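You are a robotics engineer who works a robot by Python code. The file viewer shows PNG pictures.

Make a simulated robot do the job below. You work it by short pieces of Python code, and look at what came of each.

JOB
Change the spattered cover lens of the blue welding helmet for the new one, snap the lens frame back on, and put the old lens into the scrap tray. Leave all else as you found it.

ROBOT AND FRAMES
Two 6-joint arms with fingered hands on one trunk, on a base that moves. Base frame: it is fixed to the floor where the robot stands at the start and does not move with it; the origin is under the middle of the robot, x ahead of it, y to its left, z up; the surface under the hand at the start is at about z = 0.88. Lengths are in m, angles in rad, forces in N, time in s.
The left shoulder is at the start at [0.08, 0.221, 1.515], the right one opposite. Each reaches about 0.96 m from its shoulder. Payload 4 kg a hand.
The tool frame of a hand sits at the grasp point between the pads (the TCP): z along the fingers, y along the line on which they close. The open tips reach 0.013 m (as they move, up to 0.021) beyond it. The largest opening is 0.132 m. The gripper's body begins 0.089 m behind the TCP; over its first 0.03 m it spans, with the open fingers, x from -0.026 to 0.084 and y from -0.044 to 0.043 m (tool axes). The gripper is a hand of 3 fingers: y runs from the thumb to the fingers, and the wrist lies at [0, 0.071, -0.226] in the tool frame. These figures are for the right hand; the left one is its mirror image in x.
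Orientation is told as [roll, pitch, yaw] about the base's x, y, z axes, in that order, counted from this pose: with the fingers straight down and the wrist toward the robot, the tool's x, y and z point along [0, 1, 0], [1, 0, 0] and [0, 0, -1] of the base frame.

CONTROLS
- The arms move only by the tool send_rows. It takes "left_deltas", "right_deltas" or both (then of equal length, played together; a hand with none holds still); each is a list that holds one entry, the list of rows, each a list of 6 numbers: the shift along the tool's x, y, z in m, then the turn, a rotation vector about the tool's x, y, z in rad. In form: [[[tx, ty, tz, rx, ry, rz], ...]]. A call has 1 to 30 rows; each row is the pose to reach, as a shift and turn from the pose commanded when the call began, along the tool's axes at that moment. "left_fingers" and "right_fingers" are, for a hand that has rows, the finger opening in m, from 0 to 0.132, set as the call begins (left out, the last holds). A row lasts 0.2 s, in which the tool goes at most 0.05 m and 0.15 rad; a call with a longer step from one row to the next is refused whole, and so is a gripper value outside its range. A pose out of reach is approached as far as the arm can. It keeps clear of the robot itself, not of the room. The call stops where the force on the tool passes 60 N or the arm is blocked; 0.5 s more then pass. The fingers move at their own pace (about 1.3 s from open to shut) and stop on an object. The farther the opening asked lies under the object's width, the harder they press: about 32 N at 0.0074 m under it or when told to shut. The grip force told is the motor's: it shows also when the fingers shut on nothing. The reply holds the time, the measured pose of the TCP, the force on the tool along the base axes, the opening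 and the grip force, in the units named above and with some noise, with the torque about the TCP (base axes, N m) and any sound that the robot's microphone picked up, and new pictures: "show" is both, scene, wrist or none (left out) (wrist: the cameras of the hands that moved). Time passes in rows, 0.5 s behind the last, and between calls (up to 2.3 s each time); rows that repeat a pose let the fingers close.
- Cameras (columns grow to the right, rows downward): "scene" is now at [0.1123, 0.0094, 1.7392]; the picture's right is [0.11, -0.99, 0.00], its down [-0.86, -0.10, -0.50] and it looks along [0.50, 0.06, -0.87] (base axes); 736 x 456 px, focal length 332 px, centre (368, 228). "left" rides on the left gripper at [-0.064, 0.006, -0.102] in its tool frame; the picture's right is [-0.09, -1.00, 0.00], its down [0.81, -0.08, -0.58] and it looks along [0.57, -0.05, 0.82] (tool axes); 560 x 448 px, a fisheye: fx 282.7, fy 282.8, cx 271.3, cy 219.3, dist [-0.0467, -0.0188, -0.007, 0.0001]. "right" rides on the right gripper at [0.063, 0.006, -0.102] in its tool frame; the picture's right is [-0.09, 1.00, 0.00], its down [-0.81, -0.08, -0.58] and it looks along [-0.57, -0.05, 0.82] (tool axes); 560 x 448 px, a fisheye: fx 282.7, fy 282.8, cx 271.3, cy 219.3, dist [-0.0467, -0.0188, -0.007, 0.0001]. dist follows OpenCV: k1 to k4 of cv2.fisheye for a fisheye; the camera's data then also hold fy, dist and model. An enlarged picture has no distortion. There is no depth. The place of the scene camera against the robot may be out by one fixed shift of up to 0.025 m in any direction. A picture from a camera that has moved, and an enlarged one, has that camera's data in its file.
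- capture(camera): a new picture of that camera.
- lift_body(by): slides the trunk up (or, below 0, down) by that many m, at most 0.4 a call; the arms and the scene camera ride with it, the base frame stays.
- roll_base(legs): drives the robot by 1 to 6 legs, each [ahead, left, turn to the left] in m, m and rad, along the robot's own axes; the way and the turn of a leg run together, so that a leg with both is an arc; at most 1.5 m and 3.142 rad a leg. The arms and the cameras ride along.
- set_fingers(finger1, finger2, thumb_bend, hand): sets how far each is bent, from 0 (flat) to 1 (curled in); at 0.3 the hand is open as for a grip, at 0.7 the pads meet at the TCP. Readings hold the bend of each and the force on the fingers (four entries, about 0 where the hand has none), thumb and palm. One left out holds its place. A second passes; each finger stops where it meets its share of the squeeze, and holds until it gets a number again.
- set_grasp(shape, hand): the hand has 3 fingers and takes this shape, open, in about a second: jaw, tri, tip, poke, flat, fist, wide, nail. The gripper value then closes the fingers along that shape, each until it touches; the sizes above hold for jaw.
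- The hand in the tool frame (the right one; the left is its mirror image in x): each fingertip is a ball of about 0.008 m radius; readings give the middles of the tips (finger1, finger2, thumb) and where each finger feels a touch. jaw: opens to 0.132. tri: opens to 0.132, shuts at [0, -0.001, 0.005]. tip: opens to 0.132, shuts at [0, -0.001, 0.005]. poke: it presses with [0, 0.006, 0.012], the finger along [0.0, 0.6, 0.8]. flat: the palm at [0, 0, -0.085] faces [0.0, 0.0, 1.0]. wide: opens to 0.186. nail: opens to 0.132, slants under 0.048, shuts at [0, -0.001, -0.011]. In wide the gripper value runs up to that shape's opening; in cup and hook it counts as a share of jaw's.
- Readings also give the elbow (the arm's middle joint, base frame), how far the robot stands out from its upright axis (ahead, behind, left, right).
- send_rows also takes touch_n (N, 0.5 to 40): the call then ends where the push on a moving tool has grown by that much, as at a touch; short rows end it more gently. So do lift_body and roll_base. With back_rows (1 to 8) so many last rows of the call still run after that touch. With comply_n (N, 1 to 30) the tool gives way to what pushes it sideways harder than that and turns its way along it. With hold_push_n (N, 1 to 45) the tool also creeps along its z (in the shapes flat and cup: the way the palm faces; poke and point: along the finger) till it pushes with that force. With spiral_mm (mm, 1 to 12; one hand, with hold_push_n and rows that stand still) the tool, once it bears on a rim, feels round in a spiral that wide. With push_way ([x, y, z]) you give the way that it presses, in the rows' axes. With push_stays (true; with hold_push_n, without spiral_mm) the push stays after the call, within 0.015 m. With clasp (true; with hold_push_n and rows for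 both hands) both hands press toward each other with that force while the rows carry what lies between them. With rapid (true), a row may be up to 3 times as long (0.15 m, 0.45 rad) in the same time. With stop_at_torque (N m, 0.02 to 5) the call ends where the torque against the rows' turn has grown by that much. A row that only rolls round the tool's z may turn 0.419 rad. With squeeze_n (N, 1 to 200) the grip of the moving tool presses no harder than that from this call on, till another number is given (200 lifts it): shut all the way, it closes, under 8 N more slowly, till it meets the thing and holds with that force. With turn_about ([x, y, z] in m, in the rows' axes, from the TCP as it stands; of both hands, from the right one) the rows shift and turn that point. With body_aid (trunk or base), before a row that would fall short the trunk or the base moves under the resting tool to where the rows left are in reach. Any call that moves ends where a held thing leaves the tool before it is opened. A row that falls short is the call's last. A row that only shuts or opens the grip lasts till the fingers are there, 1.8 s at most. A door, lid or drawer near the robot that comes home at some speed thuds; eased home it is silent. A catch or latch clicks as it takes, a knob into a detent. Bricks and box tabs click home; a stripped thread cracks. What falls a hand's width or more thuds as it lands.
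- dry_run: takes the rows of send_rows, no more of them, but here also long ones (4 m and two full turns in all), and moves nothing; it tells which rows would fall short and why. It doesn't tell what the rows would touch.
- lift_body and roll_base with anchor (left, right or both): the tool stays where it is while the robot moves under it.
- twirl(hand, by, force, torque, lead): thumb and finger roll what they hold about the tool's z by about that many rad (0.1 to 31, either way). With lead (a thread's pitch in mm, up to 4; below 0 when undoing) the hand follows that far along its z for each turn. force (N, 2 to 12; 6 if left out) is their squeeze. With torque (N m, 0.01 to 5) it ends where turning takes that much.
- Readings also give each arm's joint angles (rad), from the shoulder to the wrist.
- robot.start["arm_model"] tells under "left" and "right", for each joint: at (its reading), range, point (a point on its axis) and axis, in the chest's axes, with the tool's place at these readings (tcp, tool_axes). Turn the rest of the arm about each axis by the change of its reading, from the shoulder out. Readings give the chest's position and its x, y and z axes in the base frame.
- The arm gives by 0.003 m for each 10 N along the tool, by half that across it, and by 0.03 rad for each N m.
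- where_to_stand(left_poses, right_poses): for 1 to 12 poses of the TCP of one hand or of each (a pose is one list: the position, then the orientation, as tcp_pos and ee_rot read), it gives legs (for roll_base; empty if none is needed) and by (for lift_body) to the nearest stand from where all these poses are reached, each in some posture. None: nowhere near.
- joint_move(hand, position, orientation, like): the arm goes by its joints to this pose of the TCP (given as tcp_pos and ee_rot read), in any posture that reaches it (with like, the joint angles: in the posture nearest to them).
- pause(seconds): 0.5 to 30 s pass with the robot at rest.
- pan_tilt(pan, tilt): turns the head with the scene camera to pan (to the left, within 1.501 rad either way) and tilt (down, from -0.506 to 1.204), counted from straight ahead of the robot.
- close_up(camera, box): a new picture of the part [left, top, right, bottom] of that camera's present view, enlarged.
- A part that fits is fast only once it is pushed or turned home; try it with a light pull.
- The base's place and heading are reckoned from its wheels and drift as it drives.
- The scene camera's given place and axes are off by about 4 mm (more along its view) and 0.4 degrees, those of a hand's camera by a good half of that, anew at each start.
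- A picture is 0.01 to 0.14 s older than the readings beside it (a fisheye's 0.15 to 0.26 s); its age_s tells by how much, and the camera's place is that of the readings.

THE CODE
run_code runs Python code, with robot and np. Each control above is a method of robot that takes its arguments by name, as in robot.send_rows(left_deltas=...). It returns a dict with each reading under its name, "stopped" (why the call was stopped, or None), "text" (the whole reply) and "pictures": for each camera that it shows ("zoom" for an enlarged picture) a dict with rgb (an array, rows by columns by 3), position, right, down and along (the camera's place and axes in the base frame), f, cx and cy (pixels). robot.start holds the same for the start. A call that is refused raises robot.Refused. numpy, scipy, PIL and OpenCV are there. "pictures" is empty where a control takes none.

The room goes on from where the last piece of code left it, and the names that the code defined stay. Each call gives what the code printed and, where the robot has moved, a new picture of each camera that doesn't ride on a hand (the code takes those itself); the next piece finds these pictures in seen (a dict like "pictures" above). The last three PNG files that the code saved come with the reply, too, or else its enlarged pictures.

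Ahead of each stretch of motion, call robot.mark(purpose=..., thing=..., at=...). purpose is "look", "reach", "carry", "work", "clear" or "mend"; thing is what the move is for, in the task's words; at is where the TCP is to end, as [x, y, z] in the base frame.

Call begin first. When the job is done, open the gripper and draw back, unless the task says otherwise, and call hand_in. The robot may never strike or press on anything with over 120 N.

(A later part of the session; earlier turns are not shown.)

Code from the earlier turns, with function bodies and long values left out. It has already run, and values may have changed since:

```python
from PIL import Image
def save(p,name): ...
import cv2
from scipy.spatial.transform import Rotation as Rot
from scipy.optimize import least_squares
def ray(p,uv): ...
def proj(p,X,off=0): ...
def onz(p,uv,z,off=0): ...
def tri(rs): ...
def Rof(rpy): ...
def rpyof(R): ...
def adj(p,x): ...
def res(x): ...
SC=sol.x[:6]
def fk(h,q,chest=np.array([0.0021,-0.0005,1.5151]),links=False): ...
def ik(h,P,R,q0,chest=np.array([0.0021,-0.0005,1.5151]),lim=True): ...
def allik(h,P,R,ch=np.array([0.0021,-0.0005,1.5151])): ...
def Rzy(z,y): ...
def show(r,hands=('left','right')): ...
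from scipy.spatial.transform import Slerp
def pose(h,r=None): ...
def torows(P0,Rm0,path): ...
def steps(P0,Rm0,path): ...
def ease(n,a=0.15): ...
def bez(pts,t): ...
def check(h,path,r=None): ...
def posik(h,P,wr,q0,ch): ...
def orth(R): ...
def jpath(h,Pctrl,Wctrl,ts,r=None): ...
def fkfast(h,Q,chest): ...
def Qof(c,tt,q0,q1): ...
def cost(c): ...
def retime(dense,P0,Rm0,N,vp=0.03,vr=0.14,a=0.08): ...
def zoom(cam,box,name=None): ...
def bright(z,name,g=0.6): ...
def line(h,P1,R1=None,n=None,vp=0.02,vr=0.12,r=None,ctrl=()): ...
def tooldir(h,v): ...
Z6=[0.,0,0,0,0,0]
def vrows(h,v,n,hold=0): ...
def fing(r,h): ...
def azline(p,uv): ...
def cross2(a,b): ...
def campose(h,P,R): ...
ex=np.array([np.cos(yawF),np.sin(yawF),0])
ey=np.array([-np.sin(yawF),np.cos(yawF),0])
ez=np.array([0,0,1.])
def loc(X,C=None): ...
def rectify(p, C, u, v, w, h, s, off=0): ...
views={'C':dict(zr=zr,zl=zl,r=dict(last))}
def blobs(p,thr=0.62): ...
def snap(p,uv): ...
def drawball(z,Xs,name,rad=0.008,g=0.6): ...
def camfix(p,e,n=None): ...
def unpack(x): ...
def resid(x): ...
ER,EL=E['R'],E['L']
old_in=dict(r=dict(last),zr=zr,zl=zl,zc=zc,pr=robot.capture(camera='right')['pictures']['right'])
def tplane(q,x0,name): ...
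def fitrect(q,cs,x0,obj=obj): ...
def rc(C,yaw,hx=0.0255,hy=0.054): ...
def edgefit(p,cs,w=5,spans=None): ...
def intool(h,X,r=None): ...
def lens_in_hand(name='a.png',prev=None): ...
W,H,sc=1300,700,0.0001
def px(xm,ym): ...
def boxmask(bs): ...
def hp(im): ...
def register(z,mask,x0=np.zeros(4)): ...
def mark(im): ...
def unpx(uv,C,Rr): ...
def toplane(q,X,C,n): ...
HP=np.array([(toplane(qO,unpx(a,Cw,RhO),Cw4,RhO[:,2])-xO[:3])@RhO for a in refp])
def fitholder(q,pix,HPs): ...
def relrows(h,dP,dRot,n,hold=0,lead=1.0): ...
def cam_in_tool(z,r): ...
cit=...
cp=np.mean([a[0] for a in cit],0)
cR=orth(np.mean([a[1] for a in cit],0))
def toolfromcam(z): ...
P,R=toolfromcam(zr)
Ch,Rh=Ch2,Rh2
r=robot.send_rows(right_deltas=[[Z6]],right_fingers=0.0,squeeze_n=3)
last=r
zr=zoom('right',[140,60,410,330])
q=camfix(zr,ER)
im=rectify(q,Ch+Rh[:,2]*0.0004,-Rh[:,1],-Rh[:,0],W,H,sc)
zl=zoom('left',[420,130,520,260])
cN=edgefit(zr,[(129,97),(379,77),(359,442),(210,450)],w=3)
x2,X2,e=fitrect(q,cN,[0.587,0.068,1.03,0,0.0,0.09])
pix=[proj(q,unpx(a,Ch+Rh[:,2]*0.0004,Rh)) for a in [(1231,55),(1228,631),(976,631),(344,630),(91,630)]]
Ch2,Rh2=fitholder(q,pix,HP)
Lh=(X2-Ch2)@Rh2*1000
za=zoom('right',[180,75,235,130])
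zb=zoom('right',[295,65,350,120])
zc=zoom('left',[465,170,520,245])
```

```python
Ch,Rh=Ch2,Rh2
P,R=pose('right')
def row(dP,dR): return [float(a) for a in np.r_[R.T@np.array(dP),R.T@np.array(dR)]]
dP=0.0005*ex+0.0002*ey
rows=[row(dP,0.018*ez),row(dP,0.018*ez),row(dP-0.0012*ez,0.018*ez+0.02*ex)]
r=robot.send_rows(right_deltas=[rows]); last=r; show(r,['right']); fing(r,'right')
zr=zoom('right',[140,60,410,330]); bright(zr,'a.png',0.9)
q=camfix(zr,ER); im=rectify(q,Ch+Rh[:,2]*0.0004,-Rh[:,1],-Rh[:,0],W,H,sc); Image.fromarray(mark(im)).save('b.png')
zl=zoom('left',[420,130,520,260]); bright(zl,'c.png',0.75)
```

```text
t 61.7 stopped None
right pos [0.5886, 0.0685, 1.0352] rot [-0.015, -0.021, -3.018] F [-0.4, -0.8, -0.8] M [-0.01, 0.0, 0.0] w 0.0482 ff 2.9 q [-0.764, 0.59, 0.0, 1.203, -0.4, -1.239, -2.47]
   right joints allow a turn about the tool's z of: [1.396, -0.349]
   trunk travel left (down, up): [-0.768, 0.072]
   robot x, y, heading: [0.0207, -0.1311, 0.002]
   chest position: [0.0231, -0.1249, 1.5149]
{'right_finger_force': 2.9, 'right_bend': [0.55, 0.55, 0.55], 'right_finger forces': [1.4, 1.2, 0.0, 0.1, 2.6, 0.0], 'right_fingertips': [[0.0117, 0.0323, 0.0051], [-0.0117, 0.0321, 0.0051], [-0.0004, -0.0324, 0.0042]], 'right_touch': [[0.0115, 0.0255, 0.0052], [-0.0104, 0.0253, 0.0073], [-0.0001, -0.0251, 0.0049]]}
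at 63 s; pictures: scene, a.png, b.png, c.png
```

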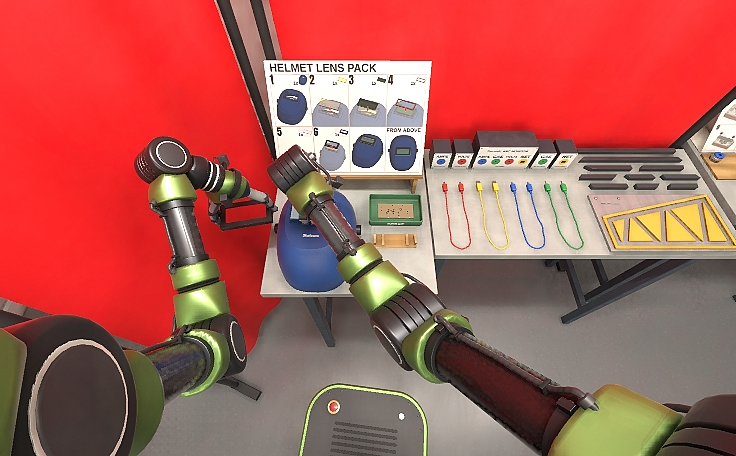

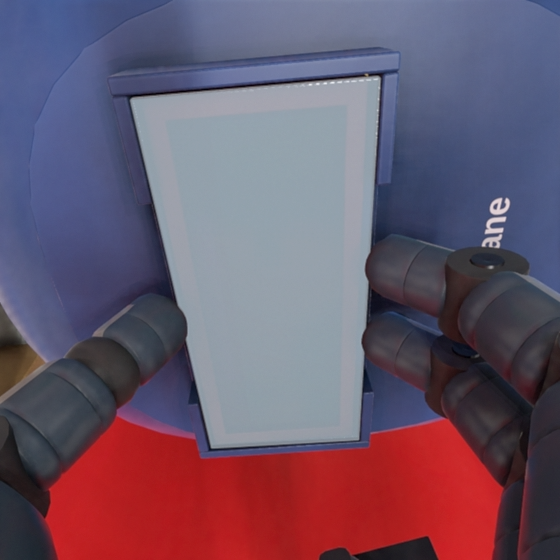

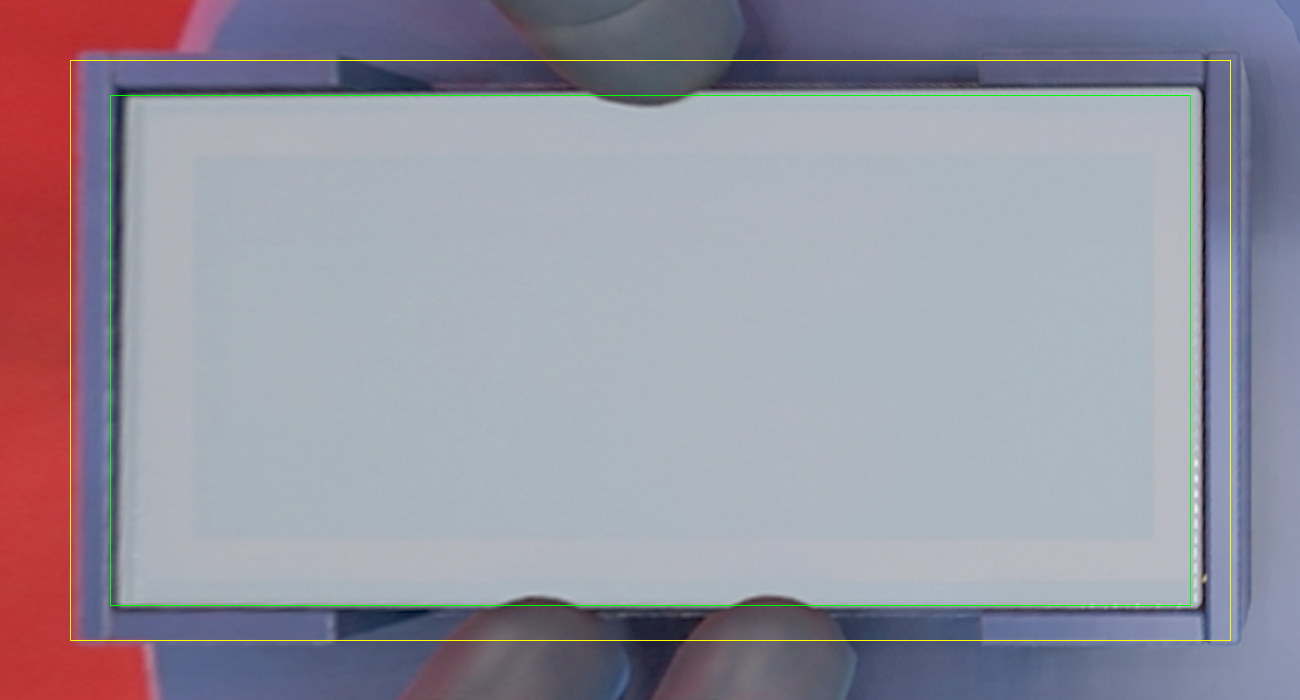

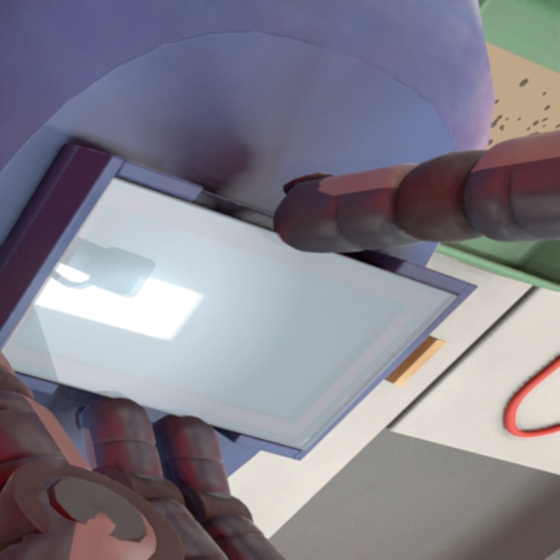

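```python
robot.mark(purpose='clear',thing='new cover lens',at=[0.5886,0.0685,1.05])
r=robot.send_rows(right_deltas=[[Z6,Z6]+vrows('right',[0,0,0.015],2)],right_fingers=0.059); last=r; show(r,['right']); fing(r,'right')
zr=zoom('right',[150,55,400,305]); bright(zr,'a.png',0.9)
q=camfix(zr,ER); im=rectify(q,Ch+Rh[:,2]*0.0004,-Rh[:,1],-Rh[:,0],W,H,sc); Image.fromarray(mark(im)).save('b.png')
zl=zoom('left',[420,130,520,260]); bright(zl,'c.png',0.75)
```

```text
t 64.8 stopped None
right pos [0.5878, 0.0679, 1.0491] rot [-0.016, -0.019, -3.017] F [-0.2, 0.4, -0.1] M [0.0, 0.02, 0.01] w 0.0583 ff 0.0 q [-0.763, 0.593, 0.0, 1.241, -0.393, -1.276, -2.487]
   right joints allow a turn about the tool's z of: [1.571, -0.349]
   trunk travel left (down, up): [-0.768, 0.072]
   robot x, y, heading: [0.0207, -0.1311, 0.002]
   chest position: [0.0231, -0.125, 1.5149]
{'right_finger_force': 0.0, 'right_bend': [0.52, 0.52, 0.52], 'right_finger forces': [0.0, 0.0, 0.0, 0.0, 0.0, 0.0], 'right_fingertips': [[0.0123, 0.0366, 0.0057], [-0.0123, 0.0368, 0.0059], [0.0, -0.0379, 0.0042]]}
at 65 s; pictures: scene, a.png, b.png, c.png
```

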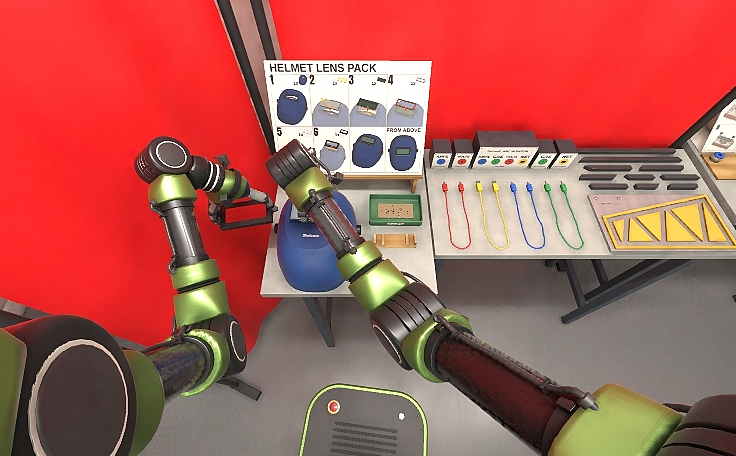

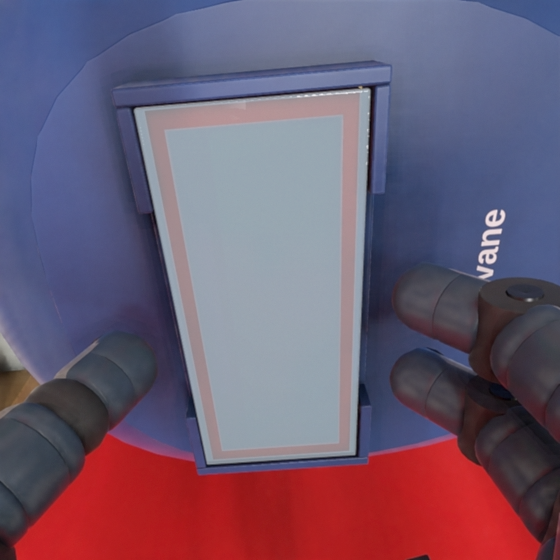

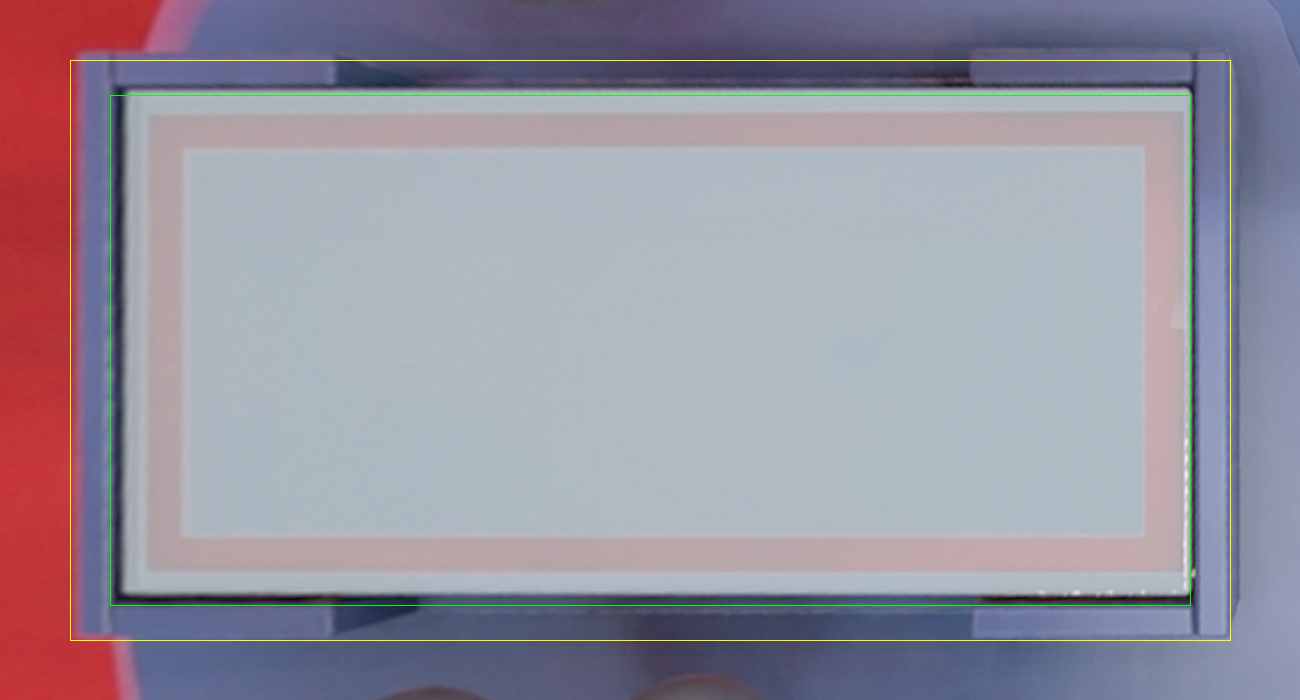

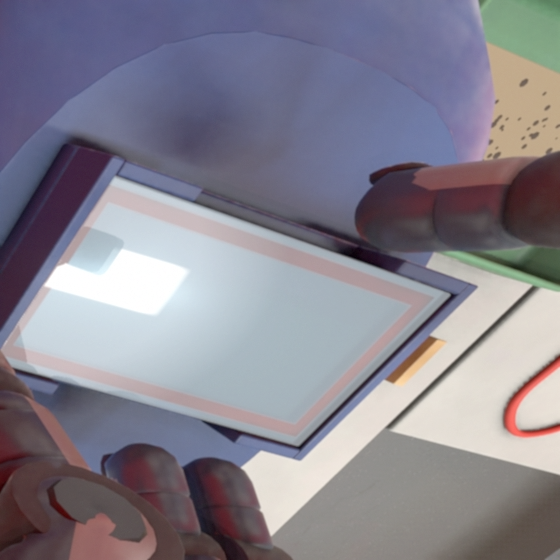

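```python
n=13
P0r,Rm0r=pose('right'); PRa=np.array([0.56,-0.10,1.055]); RRa=Rot.from_rotvec([0.25,0,0]).as_matrix()@Rof([0,0,np.radians(6)+np.pi]); slr=Slerp([0,1],Rot.from_matrix([Rm0r,RRa]))
tr=np.r_[ease(9,0.2),np.ones(n-9)]
pathR=[(bez([P0r,P0r+[0,-0.01,0.025],[0.57,-0.05,1.07],PRa],t),slr(min(t,1)).as_matrix()) for t in tr]
P0,Rm0=pose('left'); PLa=np.array([0.5888,0.0690,1.050]); RLa=Rof([-0.003,0.003,1.676]); sl=Slerp([0,1],Rot.from_matrix([Rm0,RLa]))
tl=np.r_[0,0,ease(n-2,0.25)]
pathL=[(bez([P0,[0.58,0.16,1.066],[0.589,0.069,1.068],PLa],t),sl(min(1,t*1.15)).as_matrix()) for t in tl]
for a,b in zip(pathL,pathR): print(np.round(a[0],3),np.round(b[0],3))
rowsL=torows(P0,Rm0,pathL); rowsR=torows(P0r,Rm0r,pathR); print(steps(P0,Rm0,pathL),steps(P0r,Rm0r,pathR),RRa[:,2])
d=robot.dry_run(left_deltas=[rowsL],right_deltas=[rowsR]); print(d['text']); assert 'every row is in reach' in d['text']
robot.mark(purpose='carry',thing='lens frame',at=[float(a) for a in PLa])
r=robot.send_rows(left_deltas=[rowsL],right_deltas=[rowsR]); last=r; show(r); fing(r,'left')
zl=zoom('left',[90,70,450,300]); bright(zl,'a.png',0.6)
pr=robot.capture(camera='right')['pictures']['right']; c=proj(pr,[0.588,0.06,1.03]); print(c)
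zr=zoom('right',[c[0]-65,c[1]-65,c[0]+65,c[1]+65]); bright(zr,'b.png',0.6)
zs=zoom('scene',[273,186,353,236]); bright(zs,'c.png',0.7)
```

```text
[0.541 0.222 1.06 ] [0.588 0.065 1.054]
[0.541 0.222 1.06 ] [0.586 0.053 1.06 ]
[0.546 0.213 1.06 ] [0.583 0.034 1.065]
[0.555 0.197 1.062] [0.58  0.012 1.067]
[0.564 0.175 1.063] [ 0.575 -0.014  1.067]
[0.571 0.153 1.064] [ 0.571 -0.041  1.065]
[0.577 0.132 1.064] [ 0.566 -0.066  1.062]
[0.582 0.113 1.064] [ 0.562 -0.089  1.058]
[0.585 0.096 1.062] [ 0.56  -0.1    1.055]
[0.587 0.083 1.06 ] [ 0.56  -0.1    1.055]
[0.588 0.073 1.056] [ 0.56  -0.1    1.055]
[0.589 0.07  1.052] [ 0.56  -0.1    1.055]
[0.589 0.069 1.05 ] [ 0.56  -0.1    1.055]
(np.float64(0.02355792361515202), 0.02716414724913711) (np.float64(0.026990834469469822), 0.029544066373127394) [ 0.      0.2474 -0.9689]
every row is in reach
left fingertips at the last pose, as now bent (base frame): [[0.594, 0.137, 1.044], [0.571, 0.134, 1.044], [0.597, 0.001, 1.046]]
right fingertips at the last pose, as now bent (base frame): [[0.524, -0.113, 1.046], [0.521, -0.09, 1.052], [0.597, -0.094, 1.052]]
t 68.7 stopped None
left pos [0.5885, 0.0686, 1.0498] rot [-0.008, 0.007, 1.675] F [0.0, 0.5, -0.4] M [0.01, 0.01, 0.02] w 0.1221 ff 32.3 q [0.091, 0.314, 0.0, 1.684, 0.745, -1.878, 1.859]
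right pos [0.5607, -0.0991, 1.0557] rot [-0.253, 0.024, -3.043] F [0.0, -0.3, -0.2] M [0.04, -0.01, 0.0] w 0.0583 ff 0.0 q [-0.443, 0.185, 0.0, 1.854, -0.047, -1.279, -2.71]
   left joints allow a turn about the tool's z of: [0.175, -1.222]
   right joints allow a turn about the tool's z of: [1.396, -0.175]
   trunk travel left (down, up): [-0.768, 0.072]
   robot x, y, heading: [0.0207, -0.1311, 0.002]
   chest position: [0.0238, -0.1271, 1.5163]
{'left_finger_force': 32.3, 'left_bend': [0.34, 0.34, 0.33], 'left_finger forces': [14.4, 16.4, 0.1, 0.0, 30.6, 0.0], 'left_fingertips': [[-0.0114, 0.0669, 0.0062], [0.011, 0.067, 0.0061], [-0.0006, -0.0674, 0.0044]], 'left_touch': [[-0.0116, 0.0623, 0.0041], [0.012, 0.0625, 0.0039], [-0.0005, -0.0627, 0.0029]]}
[241.6466 300.1128]
at 69 s; pictures: scene, a.png, b.png, c.png
```

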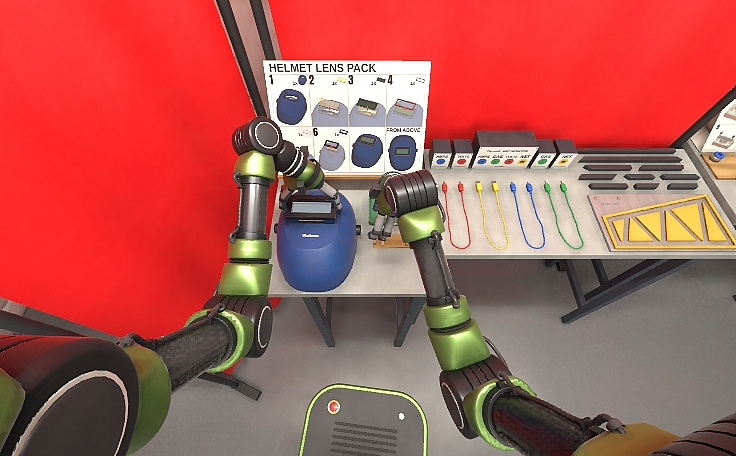

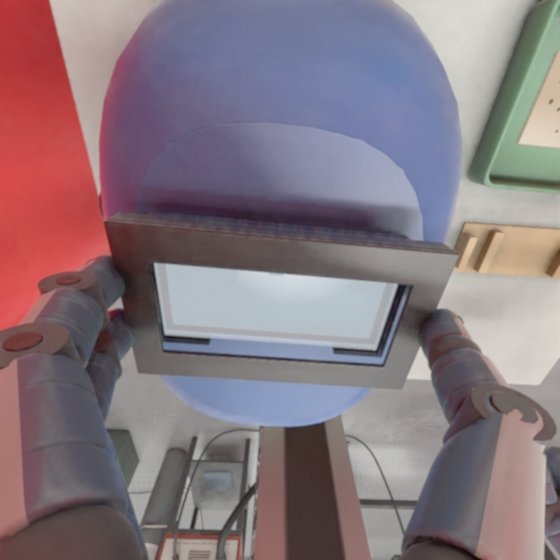

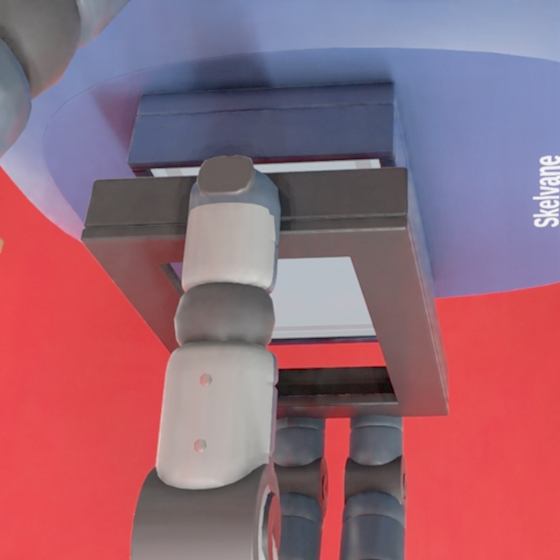

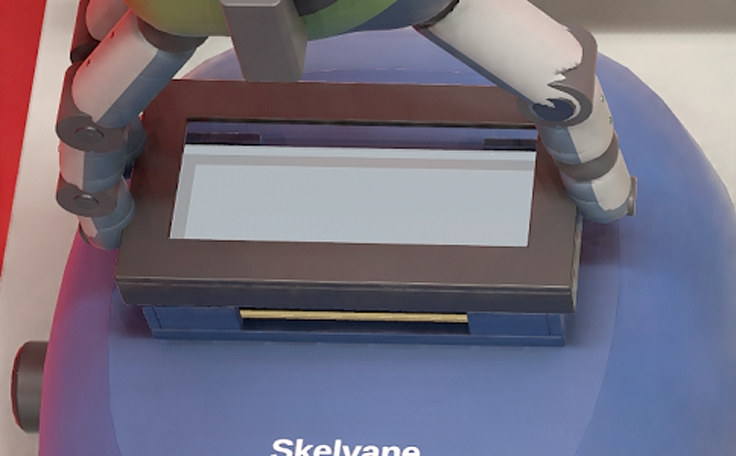

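```python
def up(z,box,k,g=0.5):
    a=(255*(np.asarray(z['rgb'])/255.)**g).astype(np.uint8)[box[1]:box[3],box[0]:box[2]]
    a=np.ascontiguousarray(np.asarray(Image.fromarray(a).resize((a.shape[1]*k,a.shape[0]*k),Image.BICUBIC)))
    for u in range((box[0]//20+1)*20,box[2],20):
        x_=int((u-box[0]+.5)*k); cv2.line(a,(x_,0),(x_,8),(255,255,0),1); cv2.putText(a,str(u),(x_-12,20),0,0.35,(255,255,0),1)
    for v in range((box[1]//20+1)*20,box[3],20):
        y_=int((v-box[1]+.5)*k); cv2.line(a,(0,y_),(8,y_),(255,255,0),1); cv2.putText(a,str(v),(10,y_+4),0,0.35,(255,255,0),1)
    return Image.fromarray(a)
up(zr,(60,60,460,260),3).save('a.png')
up(zs,(100,220,600,360),3).save('b.png')
up(zl,(90,200,470,400),3).save('c.png')
```

```text
Traceback (most recent call last):
  File "code64", line 9, in <module>
    up(zr,(60,60,460,260),3).save('a.png')
    ~~^^^^^^^^^^^^^^^^^^^^^^
  File "code64", line 5, in up
    x_=int((u-box[0]+.5)*k); cv2.line(a,(x_,0),(x_,8),(255,255,0),1); cv2.putText(a,str(u),(x_-12,20),0,0.35,(255,255,0),1)
                             ~~~~~~~~^^^^^^^^^^^^^^^^^^^^^^^^^^^^^^^
cv2.error: OpenCV(4.12.0) :-1: error: (-5:Bad argument) in function 'line'
> Overload resolution failed:
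>  - img marked as output argument, but provided NumPy array marked as readonly
>  - Expected Ptr<cv::UMat> for argument 'img'
at 69 s; pictures: none, as the robot has not moved
```

```python
def up(z,box,k,g=0.5):
    a=(255*(np.asarray(z['rgb'])/255.)**g).astype(np.uint8)[box[1]:box[3],box[0]:box[2]]
    a=np.array(Image.fromarray(a).resize((a.shape[1]*k,a.shape[0]*k),Image.BICUBIC))
    return Image.fromarray(a)
up(zr,(60,60,460,260),3).save('a.png')
up(zs,(100,220,600,360),3).save('b.png')
up(zl,(90,200,470,400),3).save('c.png')
```

```text
at 69 s; pictures: a.png, b.png, c.png
```

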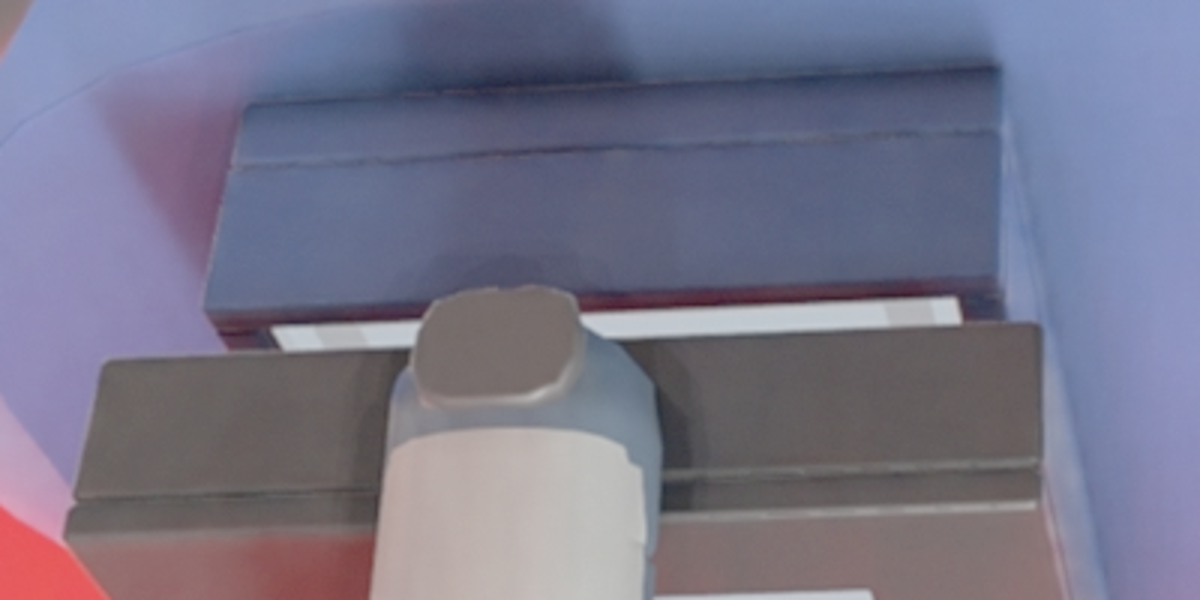

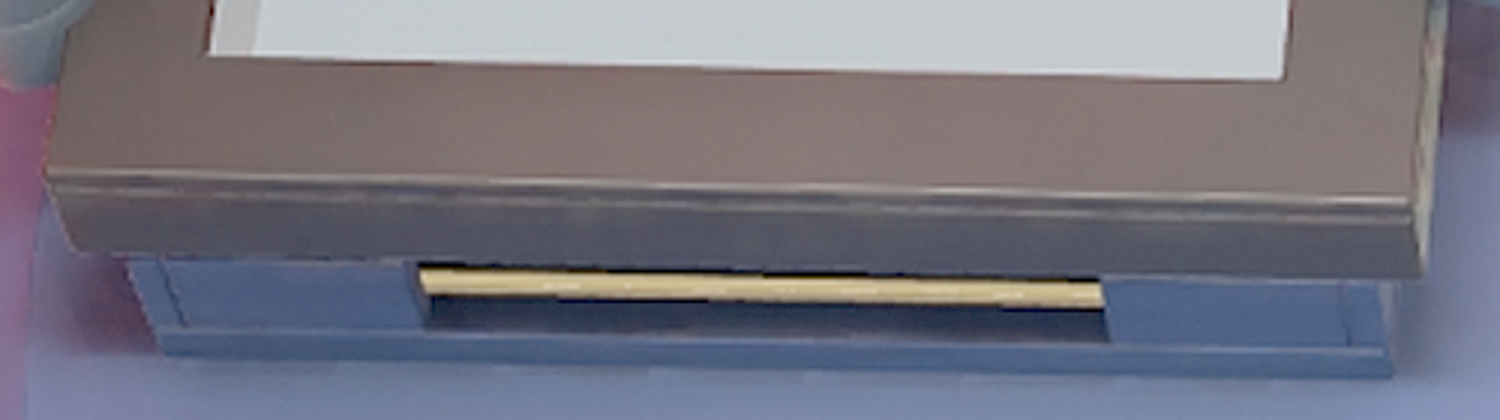

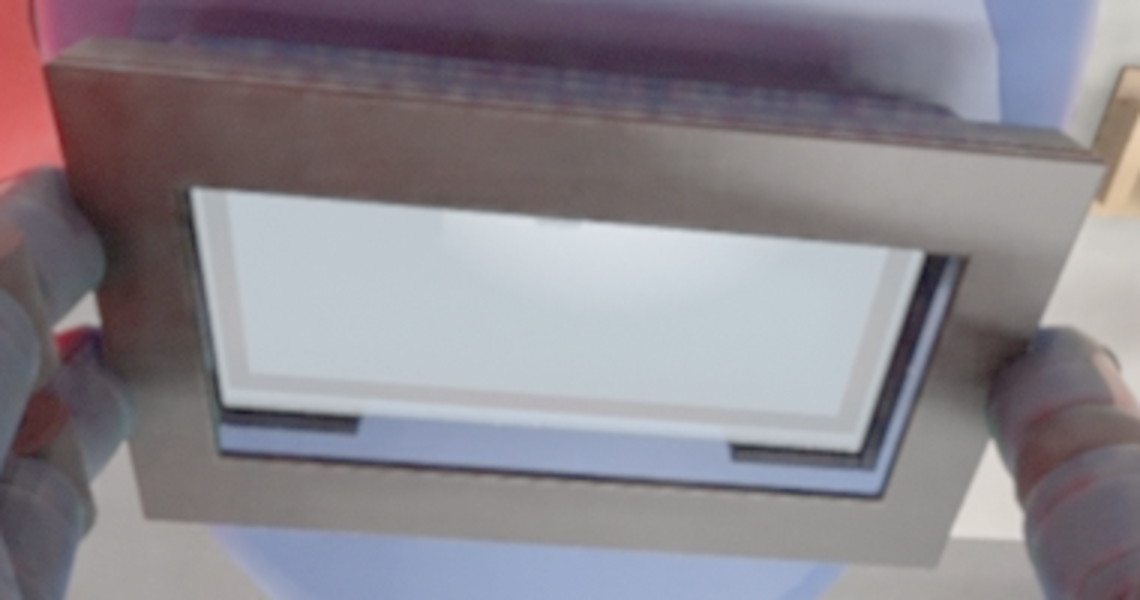

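```python
def cr(box,pts): return [(box[0]+(x_+.5)/3-.5,box[1]+(y_+.5)/3-.5) for x_,y_ in pts]
Hc=np.array([0.5882,0.0690,1.0285]); Rhh=Rot.from_rotvec([0,0,np.radians(5.9)]).as_matrix()
def fitframe(V):
    def parts(x):
        hx,hy,zb,zf,fx,fy,fh=x[6:13]; Rf=Rot.from_rotvec(x[3:6]).as_matrix()
        def pt(k):
            kind,sx,sy=k
            if kind in('ft','fb'): return Rf@np.array([sx*fx,sy*fy,0 if kind=='ft' else -fh])+x[:3]
            return np.array([sx*hx,sy*(0.0320 if kind[0]=='n' else hy),{'b':zb,'f':zf,'t':0}[kind[1]]])
        return pt
    def f(x):
        pt=parts(x); e=[]
        for i,(q_,keys,pix) in enumerate(V):
            n=x[13+6*i:19+6*i]; qq=camfix(q_,np.zeros(6),n)
            for k,uv in zip(keys,pix):
                o_,d=ray(qq,uv); e+=list(np.cross(Hc+Rhh@pt(k)-o_,d)/0.00015)
            e+=list(n/np.r_[0.003,0.003,0.003,0.004,0.004,0.004])
        e+=list((x[6:13]-[0.0291,0.05755,-0.019,-0.013,0.0328,0.0608,0.012])/[0.0002,0.0002,0.001,0.001,0.0005,0.0005,0.0007])
        return np.array(e)
    x0=np.r_[0,0,0.018,0,0,0,0.0291,0.05755,-0.019,-0.013,0.0328,0.0608,0.012,np.zeros(6*len(V))]
    o=least_squares(f,x0,x_scale=0.001,loss='soft_l1'); sd=np.sqrt(np.diag(np.linalg.inv(o.jac.T@o.jac)))
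    pt=parts(o.x); print('pose',o.x[:6],'sd',sd[:6]); print('dims',o.x[6:13],'cost',o.cost)
    print('bottom corners mm',np.array([pt(('fb',a,b)) for a,b in ((1,-1),(-1,-1),(-1,1),(1,1))])*1000)
    return o.x
V=[(camfix(zr,ER),[('hb',1,-1),('hb',-1,-1),('hf',1,-1),('hf',-1,-1),('ht',1,-1),('ht',-1,-1),('fb',1,-1),('fb',-1,-1),('ft',1,-1),('ft',-1,-1),('ft',-1,1)],
    cr((60,60),[(244,105),(1001,66),(232,168),(1001,131),(203,314),(1001,277),(102,359),(1041,322),(62,540),(1040,511)])+[(449,415)]),
   (adj(zs,SC),[('hb',-1,1),('hb',-1,-1),('hf',-1,1),('hf',-1,-1),('nf',-1,1),('nf',-1,-1),('ft',-1,1),('ft',-1,-1),('fb',-1,1),('fb',-1,-1)],
    cr((100,220),[(165,355),(1392,378),(157,329),(1387,349),(428,332),(1107,343),(46,172),(1413,201),(78,251),(1421,278)])),
   (camfix(zl,EL),[('ft',1,1),('ft',1,-1),('ft',-1,-1),('ft',-1,1),('nt',-1,1),('nt',-1,-1),('ht',-1,-1)],
    cr((90,200),[(45,66),(1103,165),(937,568),(144,517),(357,433),(731,461),(873,469)]))]
xf=fitframe(V)
```

```text
pose [ 0.0004 -0.0014  0.0199  0.0035  0.0093 -0.0001] sd [0.0001 0.0001 0.0002 0.0026 0.0032 0.0017]
dims [ 0.0289  0.0576 -0.0174 -0.0121  0.0328  0.0616  0.0133] cost 22.088540540504848
bottom corners mm [[ 33.0267 -62.948    6.0972]
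 [-32.568  -62.9396   6.7087]
 [-32.5484  60.3035   7.1359]
 [ 33.0464  60.2952   6.5245]]
at 69 s; pictures: none, as the robot has not moved
```

```python
P,R=pose('left'); z_hover=P[2]
dP=-0.0002*ex+0.0013*ey; dR=-0.007*ey-0.003*ex
rows=[row(dP*min(1,(i+1)/1.5)-dz*ez,dR*min(1,(i+1)/1.5)) for i,dz in enumerate((0.002,0.004,0.0065,0.009,0.0115,0.014,0.0165))]
robot.mark(purpose='work',thing='lens frame',at=[0.5885,0.0699,1.0333])
r=robot.send_rows(left_deltas=[rows],touch_n=5); last=r; show(r,['left']); fing(r,'left'); print('went down',z_hover-r['left_tcp_pos'][2])
zl=zoom('left',[90,70,450,300]); bright(zl,'a.png',0.6)
zr=zoom('right',[c[0]-65,c[1]-65,c[0]+65,c[1]+65]); bright(zr,'b.png',0.6)
zs=zoom('scene',[273,186,353,236]); bright(zs,'c.png',0.7)
```

```text
t 70.5 stopped stopped in row 6 (left hand): the force on the tool changed by as much as was asked; the commanded pose now lies on the row's line, as far along as the tool got
left pos [0.5874, 0.07, 1.0433] rot [-0.006, 0.01, 1.678] F [0.1, 0.1, 1.5] M [-0.12, -0.01, -0.03] w 0.1221 ff 31.8 q [0.099, 0.309, 0.0, 1.669, 0.747, -1.868, 1.84]
   left joints allow a turn about the tool's z of: [0.175, -1.222]
   trunk travel left (down, up): [-0.768, 0.072]
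   robot x, y, heading: [0.0207, -0.1311, 0.002]
   chest position: [0.0237, -0.1272, 1.5163]
   stopped in row 6 (left hand): the force on the tool changed by as much as was asked; the commanded pose now lies on the row's line, as far along as the tool got
{'left_finger_force': 31.8, 'left_bend': [0.34, 0.34, 0.33], 'left_finger forces': [14.4, 16.4, 0.1, 0.1, 30.9, 0.0], 'left_fingertips': [[-0.0114, 0.0669, 0.0062], [0.011, 0.067, 0.0061], [-0.0006, -0.0674, 0.0044]], 'left_touch': [[-0.0115, 0.0626, 0.0041], [0.0116, 0.0629, 0.0035], [-0.0004, -0.0613, 0.0022]]}
went down 0.006500000000000172
at 70 s; pictures: scene, a.png, b.png, c.png
```

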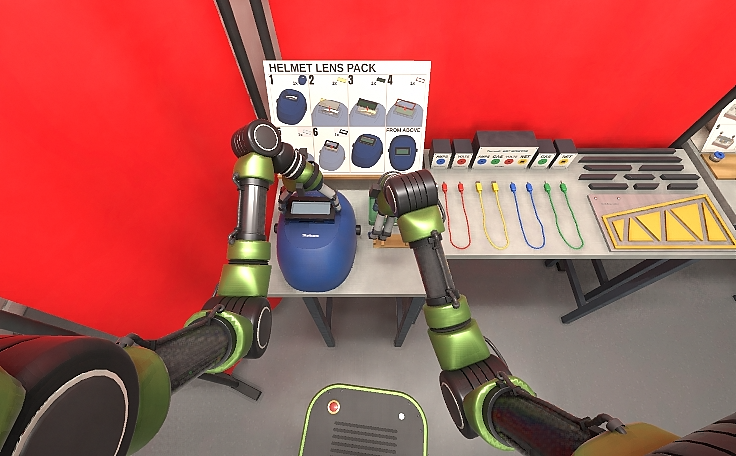

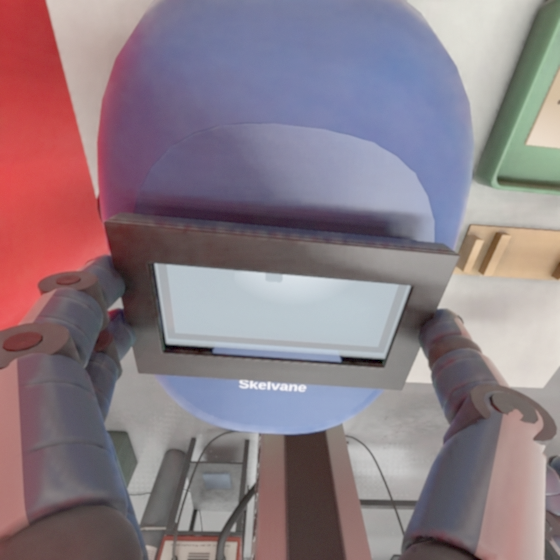

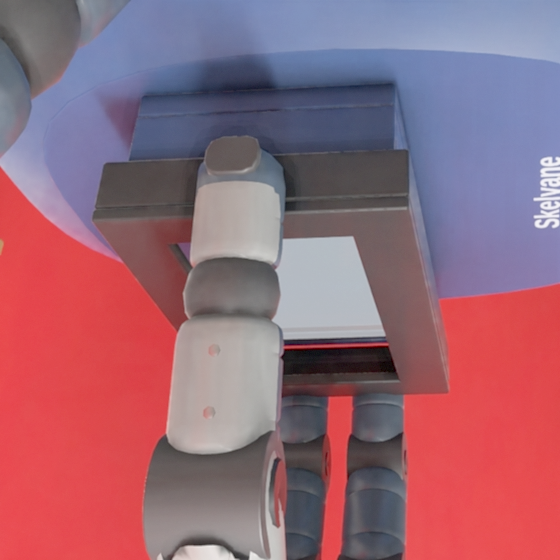

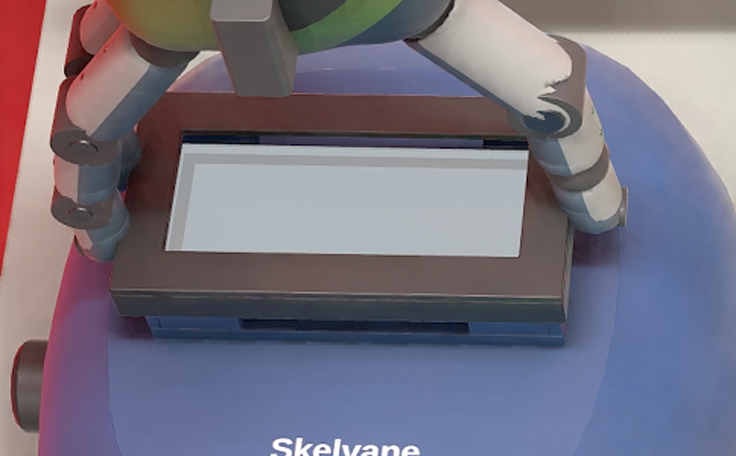

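```python
up(zr,(60,60,460,260),3).save('a.png')
up(zs,(100,220,600,360),3).save('b.png')
up(zl,(90,200,470,400),3).save('c.png')
```

```text
at 70 s; pictures: a.png, b.png, c.png
```

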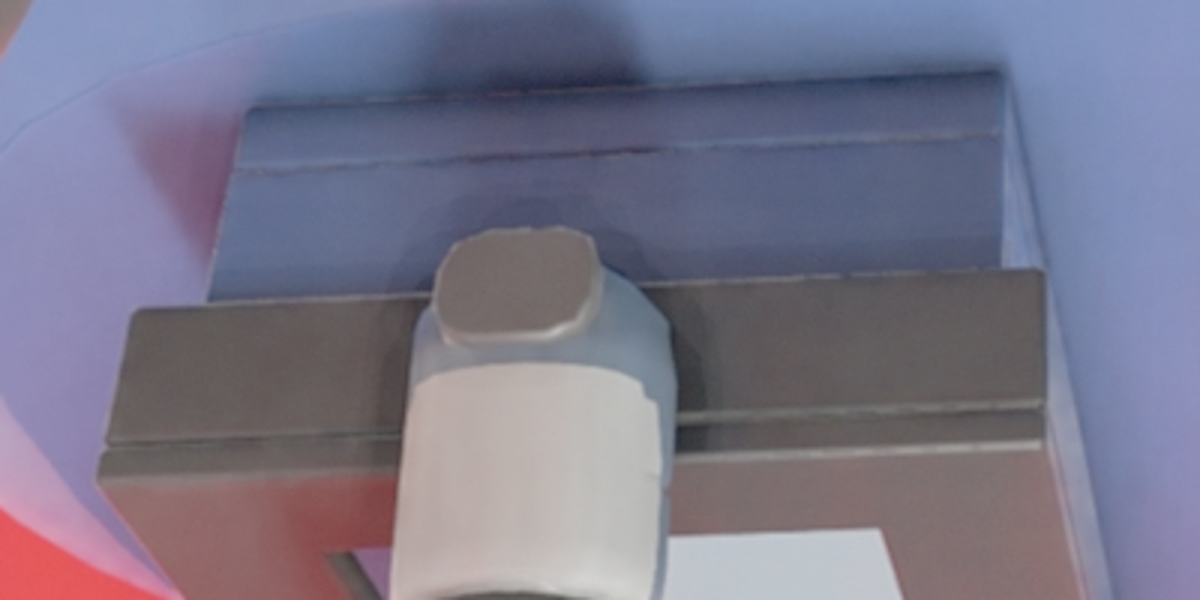

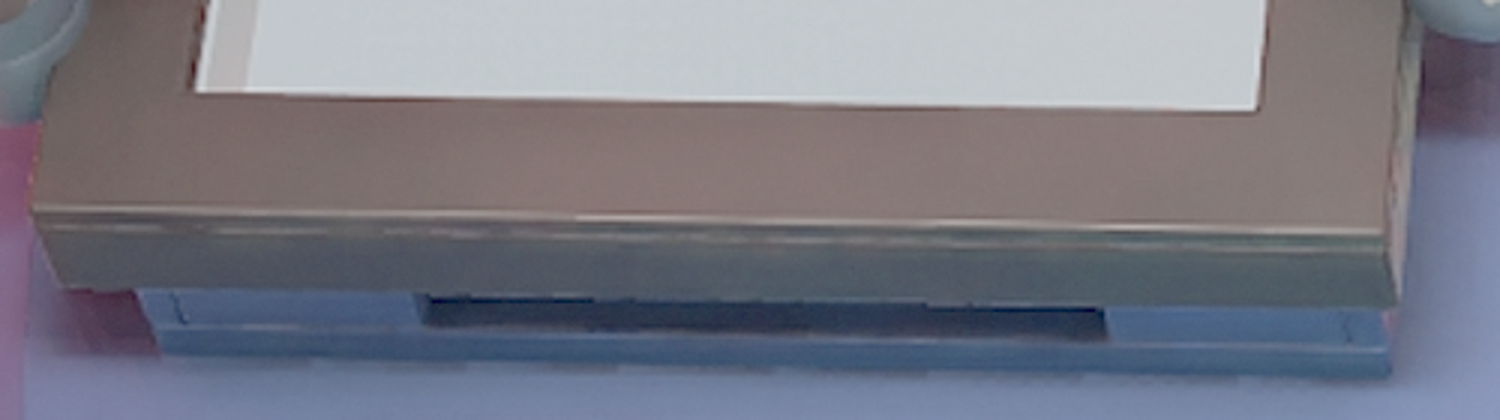

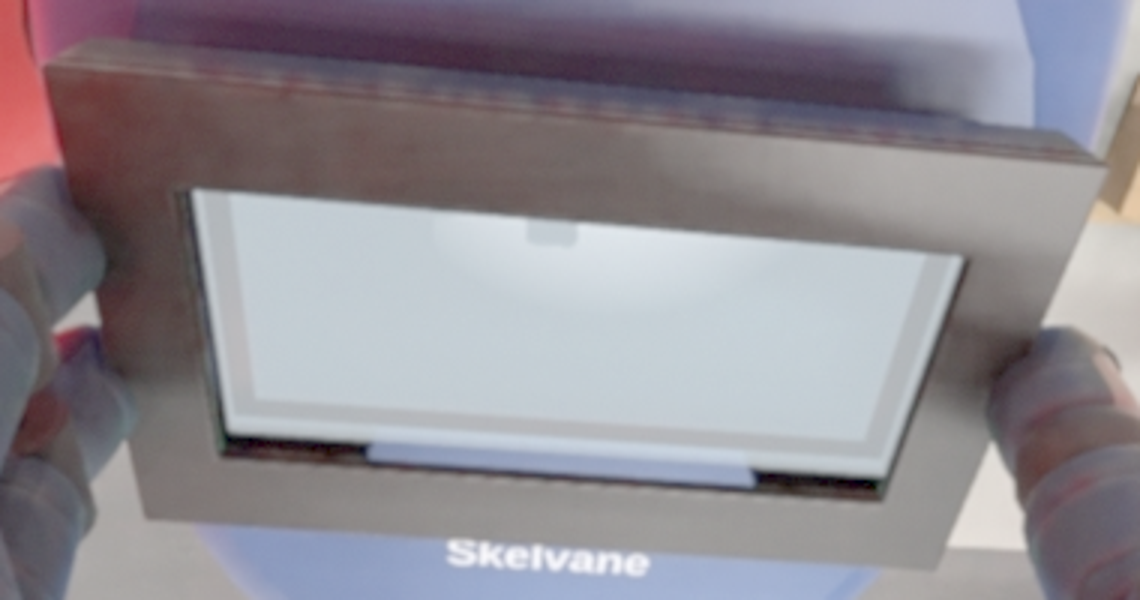

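```python
V=[(camfix(zr,ER),[('hb',1,-1),('hb',-1,-1),('hf',1,-1),('hf',-1,-1),('fb',1,-1),('fb',-1,-1),('ft',1,-1),('ft',-1,-1),('ft',-1,1)],
    cr((60,60),[(247,109),(1004,71),(235,172),(1004,134),(132,309),(1045,267),(95,483),(1044,450)])+[(449.5,393)]),
   (adj(zs,SC),[('hb',-1,1),('hb',-1,-1),('hf',-1,1),('hf',-1,-1),('nf',-1,1),('nf',-1,-1),('ft',-1,1),('ft',-1,-1),('fb',-1,1),('fb',-1,-1)],
    cr((100,220),[(163,354),(1391,377),(156,328),(1386,348),(427,331),(1107,342),(29,207),(1387,233),(62,287),(1396,308)])),
   (camfix(zl,EL),[('ft',1,1),('ft',1,-1),('ft',-1,-1),('ft',-1,1)],
    cr((90,200),[(44,66),(1106,166),(938,571),(144,518)]))]
xf=fitframe(V[:2])
```

```text
pose [ 0.0006  0.0016  0.0127 -0.0023  0.0022  0.0001] sd [0.0002 0.0002 0.0008 0.0056 0.0039 0.0036]
dims [ 0.0291  0.0577 -0.0185 -0.0131  0.0331  0.0616  0.0135] cost 13.058822293111497
bottom corners mm [[ 33.6717 -60.0123  -0.648 ]
 [-32.529  -60.0204  -0.5051]
 [-32.5448  63.1885  -0.7841]
 [ 33.6559  63.1967  -0.927 ]]
at 70 s; pictures: none, as the robot has not moved
```

```python
P,R=pose('left'); z_rim=P[2]
dP=-0.0004*ex-0.0016*ey
rows=[row(dP+0.0003*ez,[0,0,0]),row(dP,[0,0,0])]+[row(dP-dz*ez,[0,0,0]) for dz in (0.002,0.004,0.006,0.008,0.010)]
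r=robot.send_rows(left_deltas=[rows],touch_n=6); last=r; show(r,['left']); fing(r,'left'); print('went down',z_rim-r['left_tcp_pos'][2])
zl=zoom('left',[90,70,450,300]); bright(zl,'a.png',0.6)
zr=zoom('right',[c[0]-65,c[1]-65,c[0]+65,c[1]+65]); up(zr,(60,60,460,260),3).save('b.png')
zs=zoom('scene',[273,186,353,236]); up(zs,(100,220,600,360),3).save('c.png')
```

```text
t 72.1 stopped stopped in row 6 (left hand): the force on the tool changed by as much as was asked; the commanded pose now lies on the row's line, as far along as the tool got
left pos [0.5904, 0.0679, 1.0428] rot [-0.009, 0.018, 1.677] F [-0.6, 0.8, 2.6] M [-0.16, 0.01, 0.02] w 0.122 ff 32.0 q [0.098, 0.309, 0.0, 1.665, 0.752, -1.861, 1.84]
   left joints allow a turn about the tool's z of: [0.175, -1.222]
   trunk travel left (down, up): [-0.768, 0.072]
   robot x, y, heading: [0.0207, -0.1311, 0.002]
   chest position: [0.0236, -0.1271, 1.5162]
   stopped in row 6 (left hand): the force on the tool changed by as much as was asked; the commanded pose now lies on the row's line, as far along as the tool got
{'left_finger_force': 32.0, 'left_bend': [0.34, 0.34, 0.34], 'left_finger forces': [14.6, 16.5, 0.0, 0.0, 31.0, 0.1], 'left_fingertips': [[-0.0121, 0.0685, 0.0063], [0.011, 0.067, 0.0061], [-0.0001, -0.0666, 0.0047]], 'left_touch': [[-0.0105, 0.0632, 0.004], [0.0122, 0.0628, 0.004], [-0.0002, -0.0617, 0.0021]]}
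went down 0.0004999999999999449
at 72 s; pictures: scene, a.png, b.png, c.png
```

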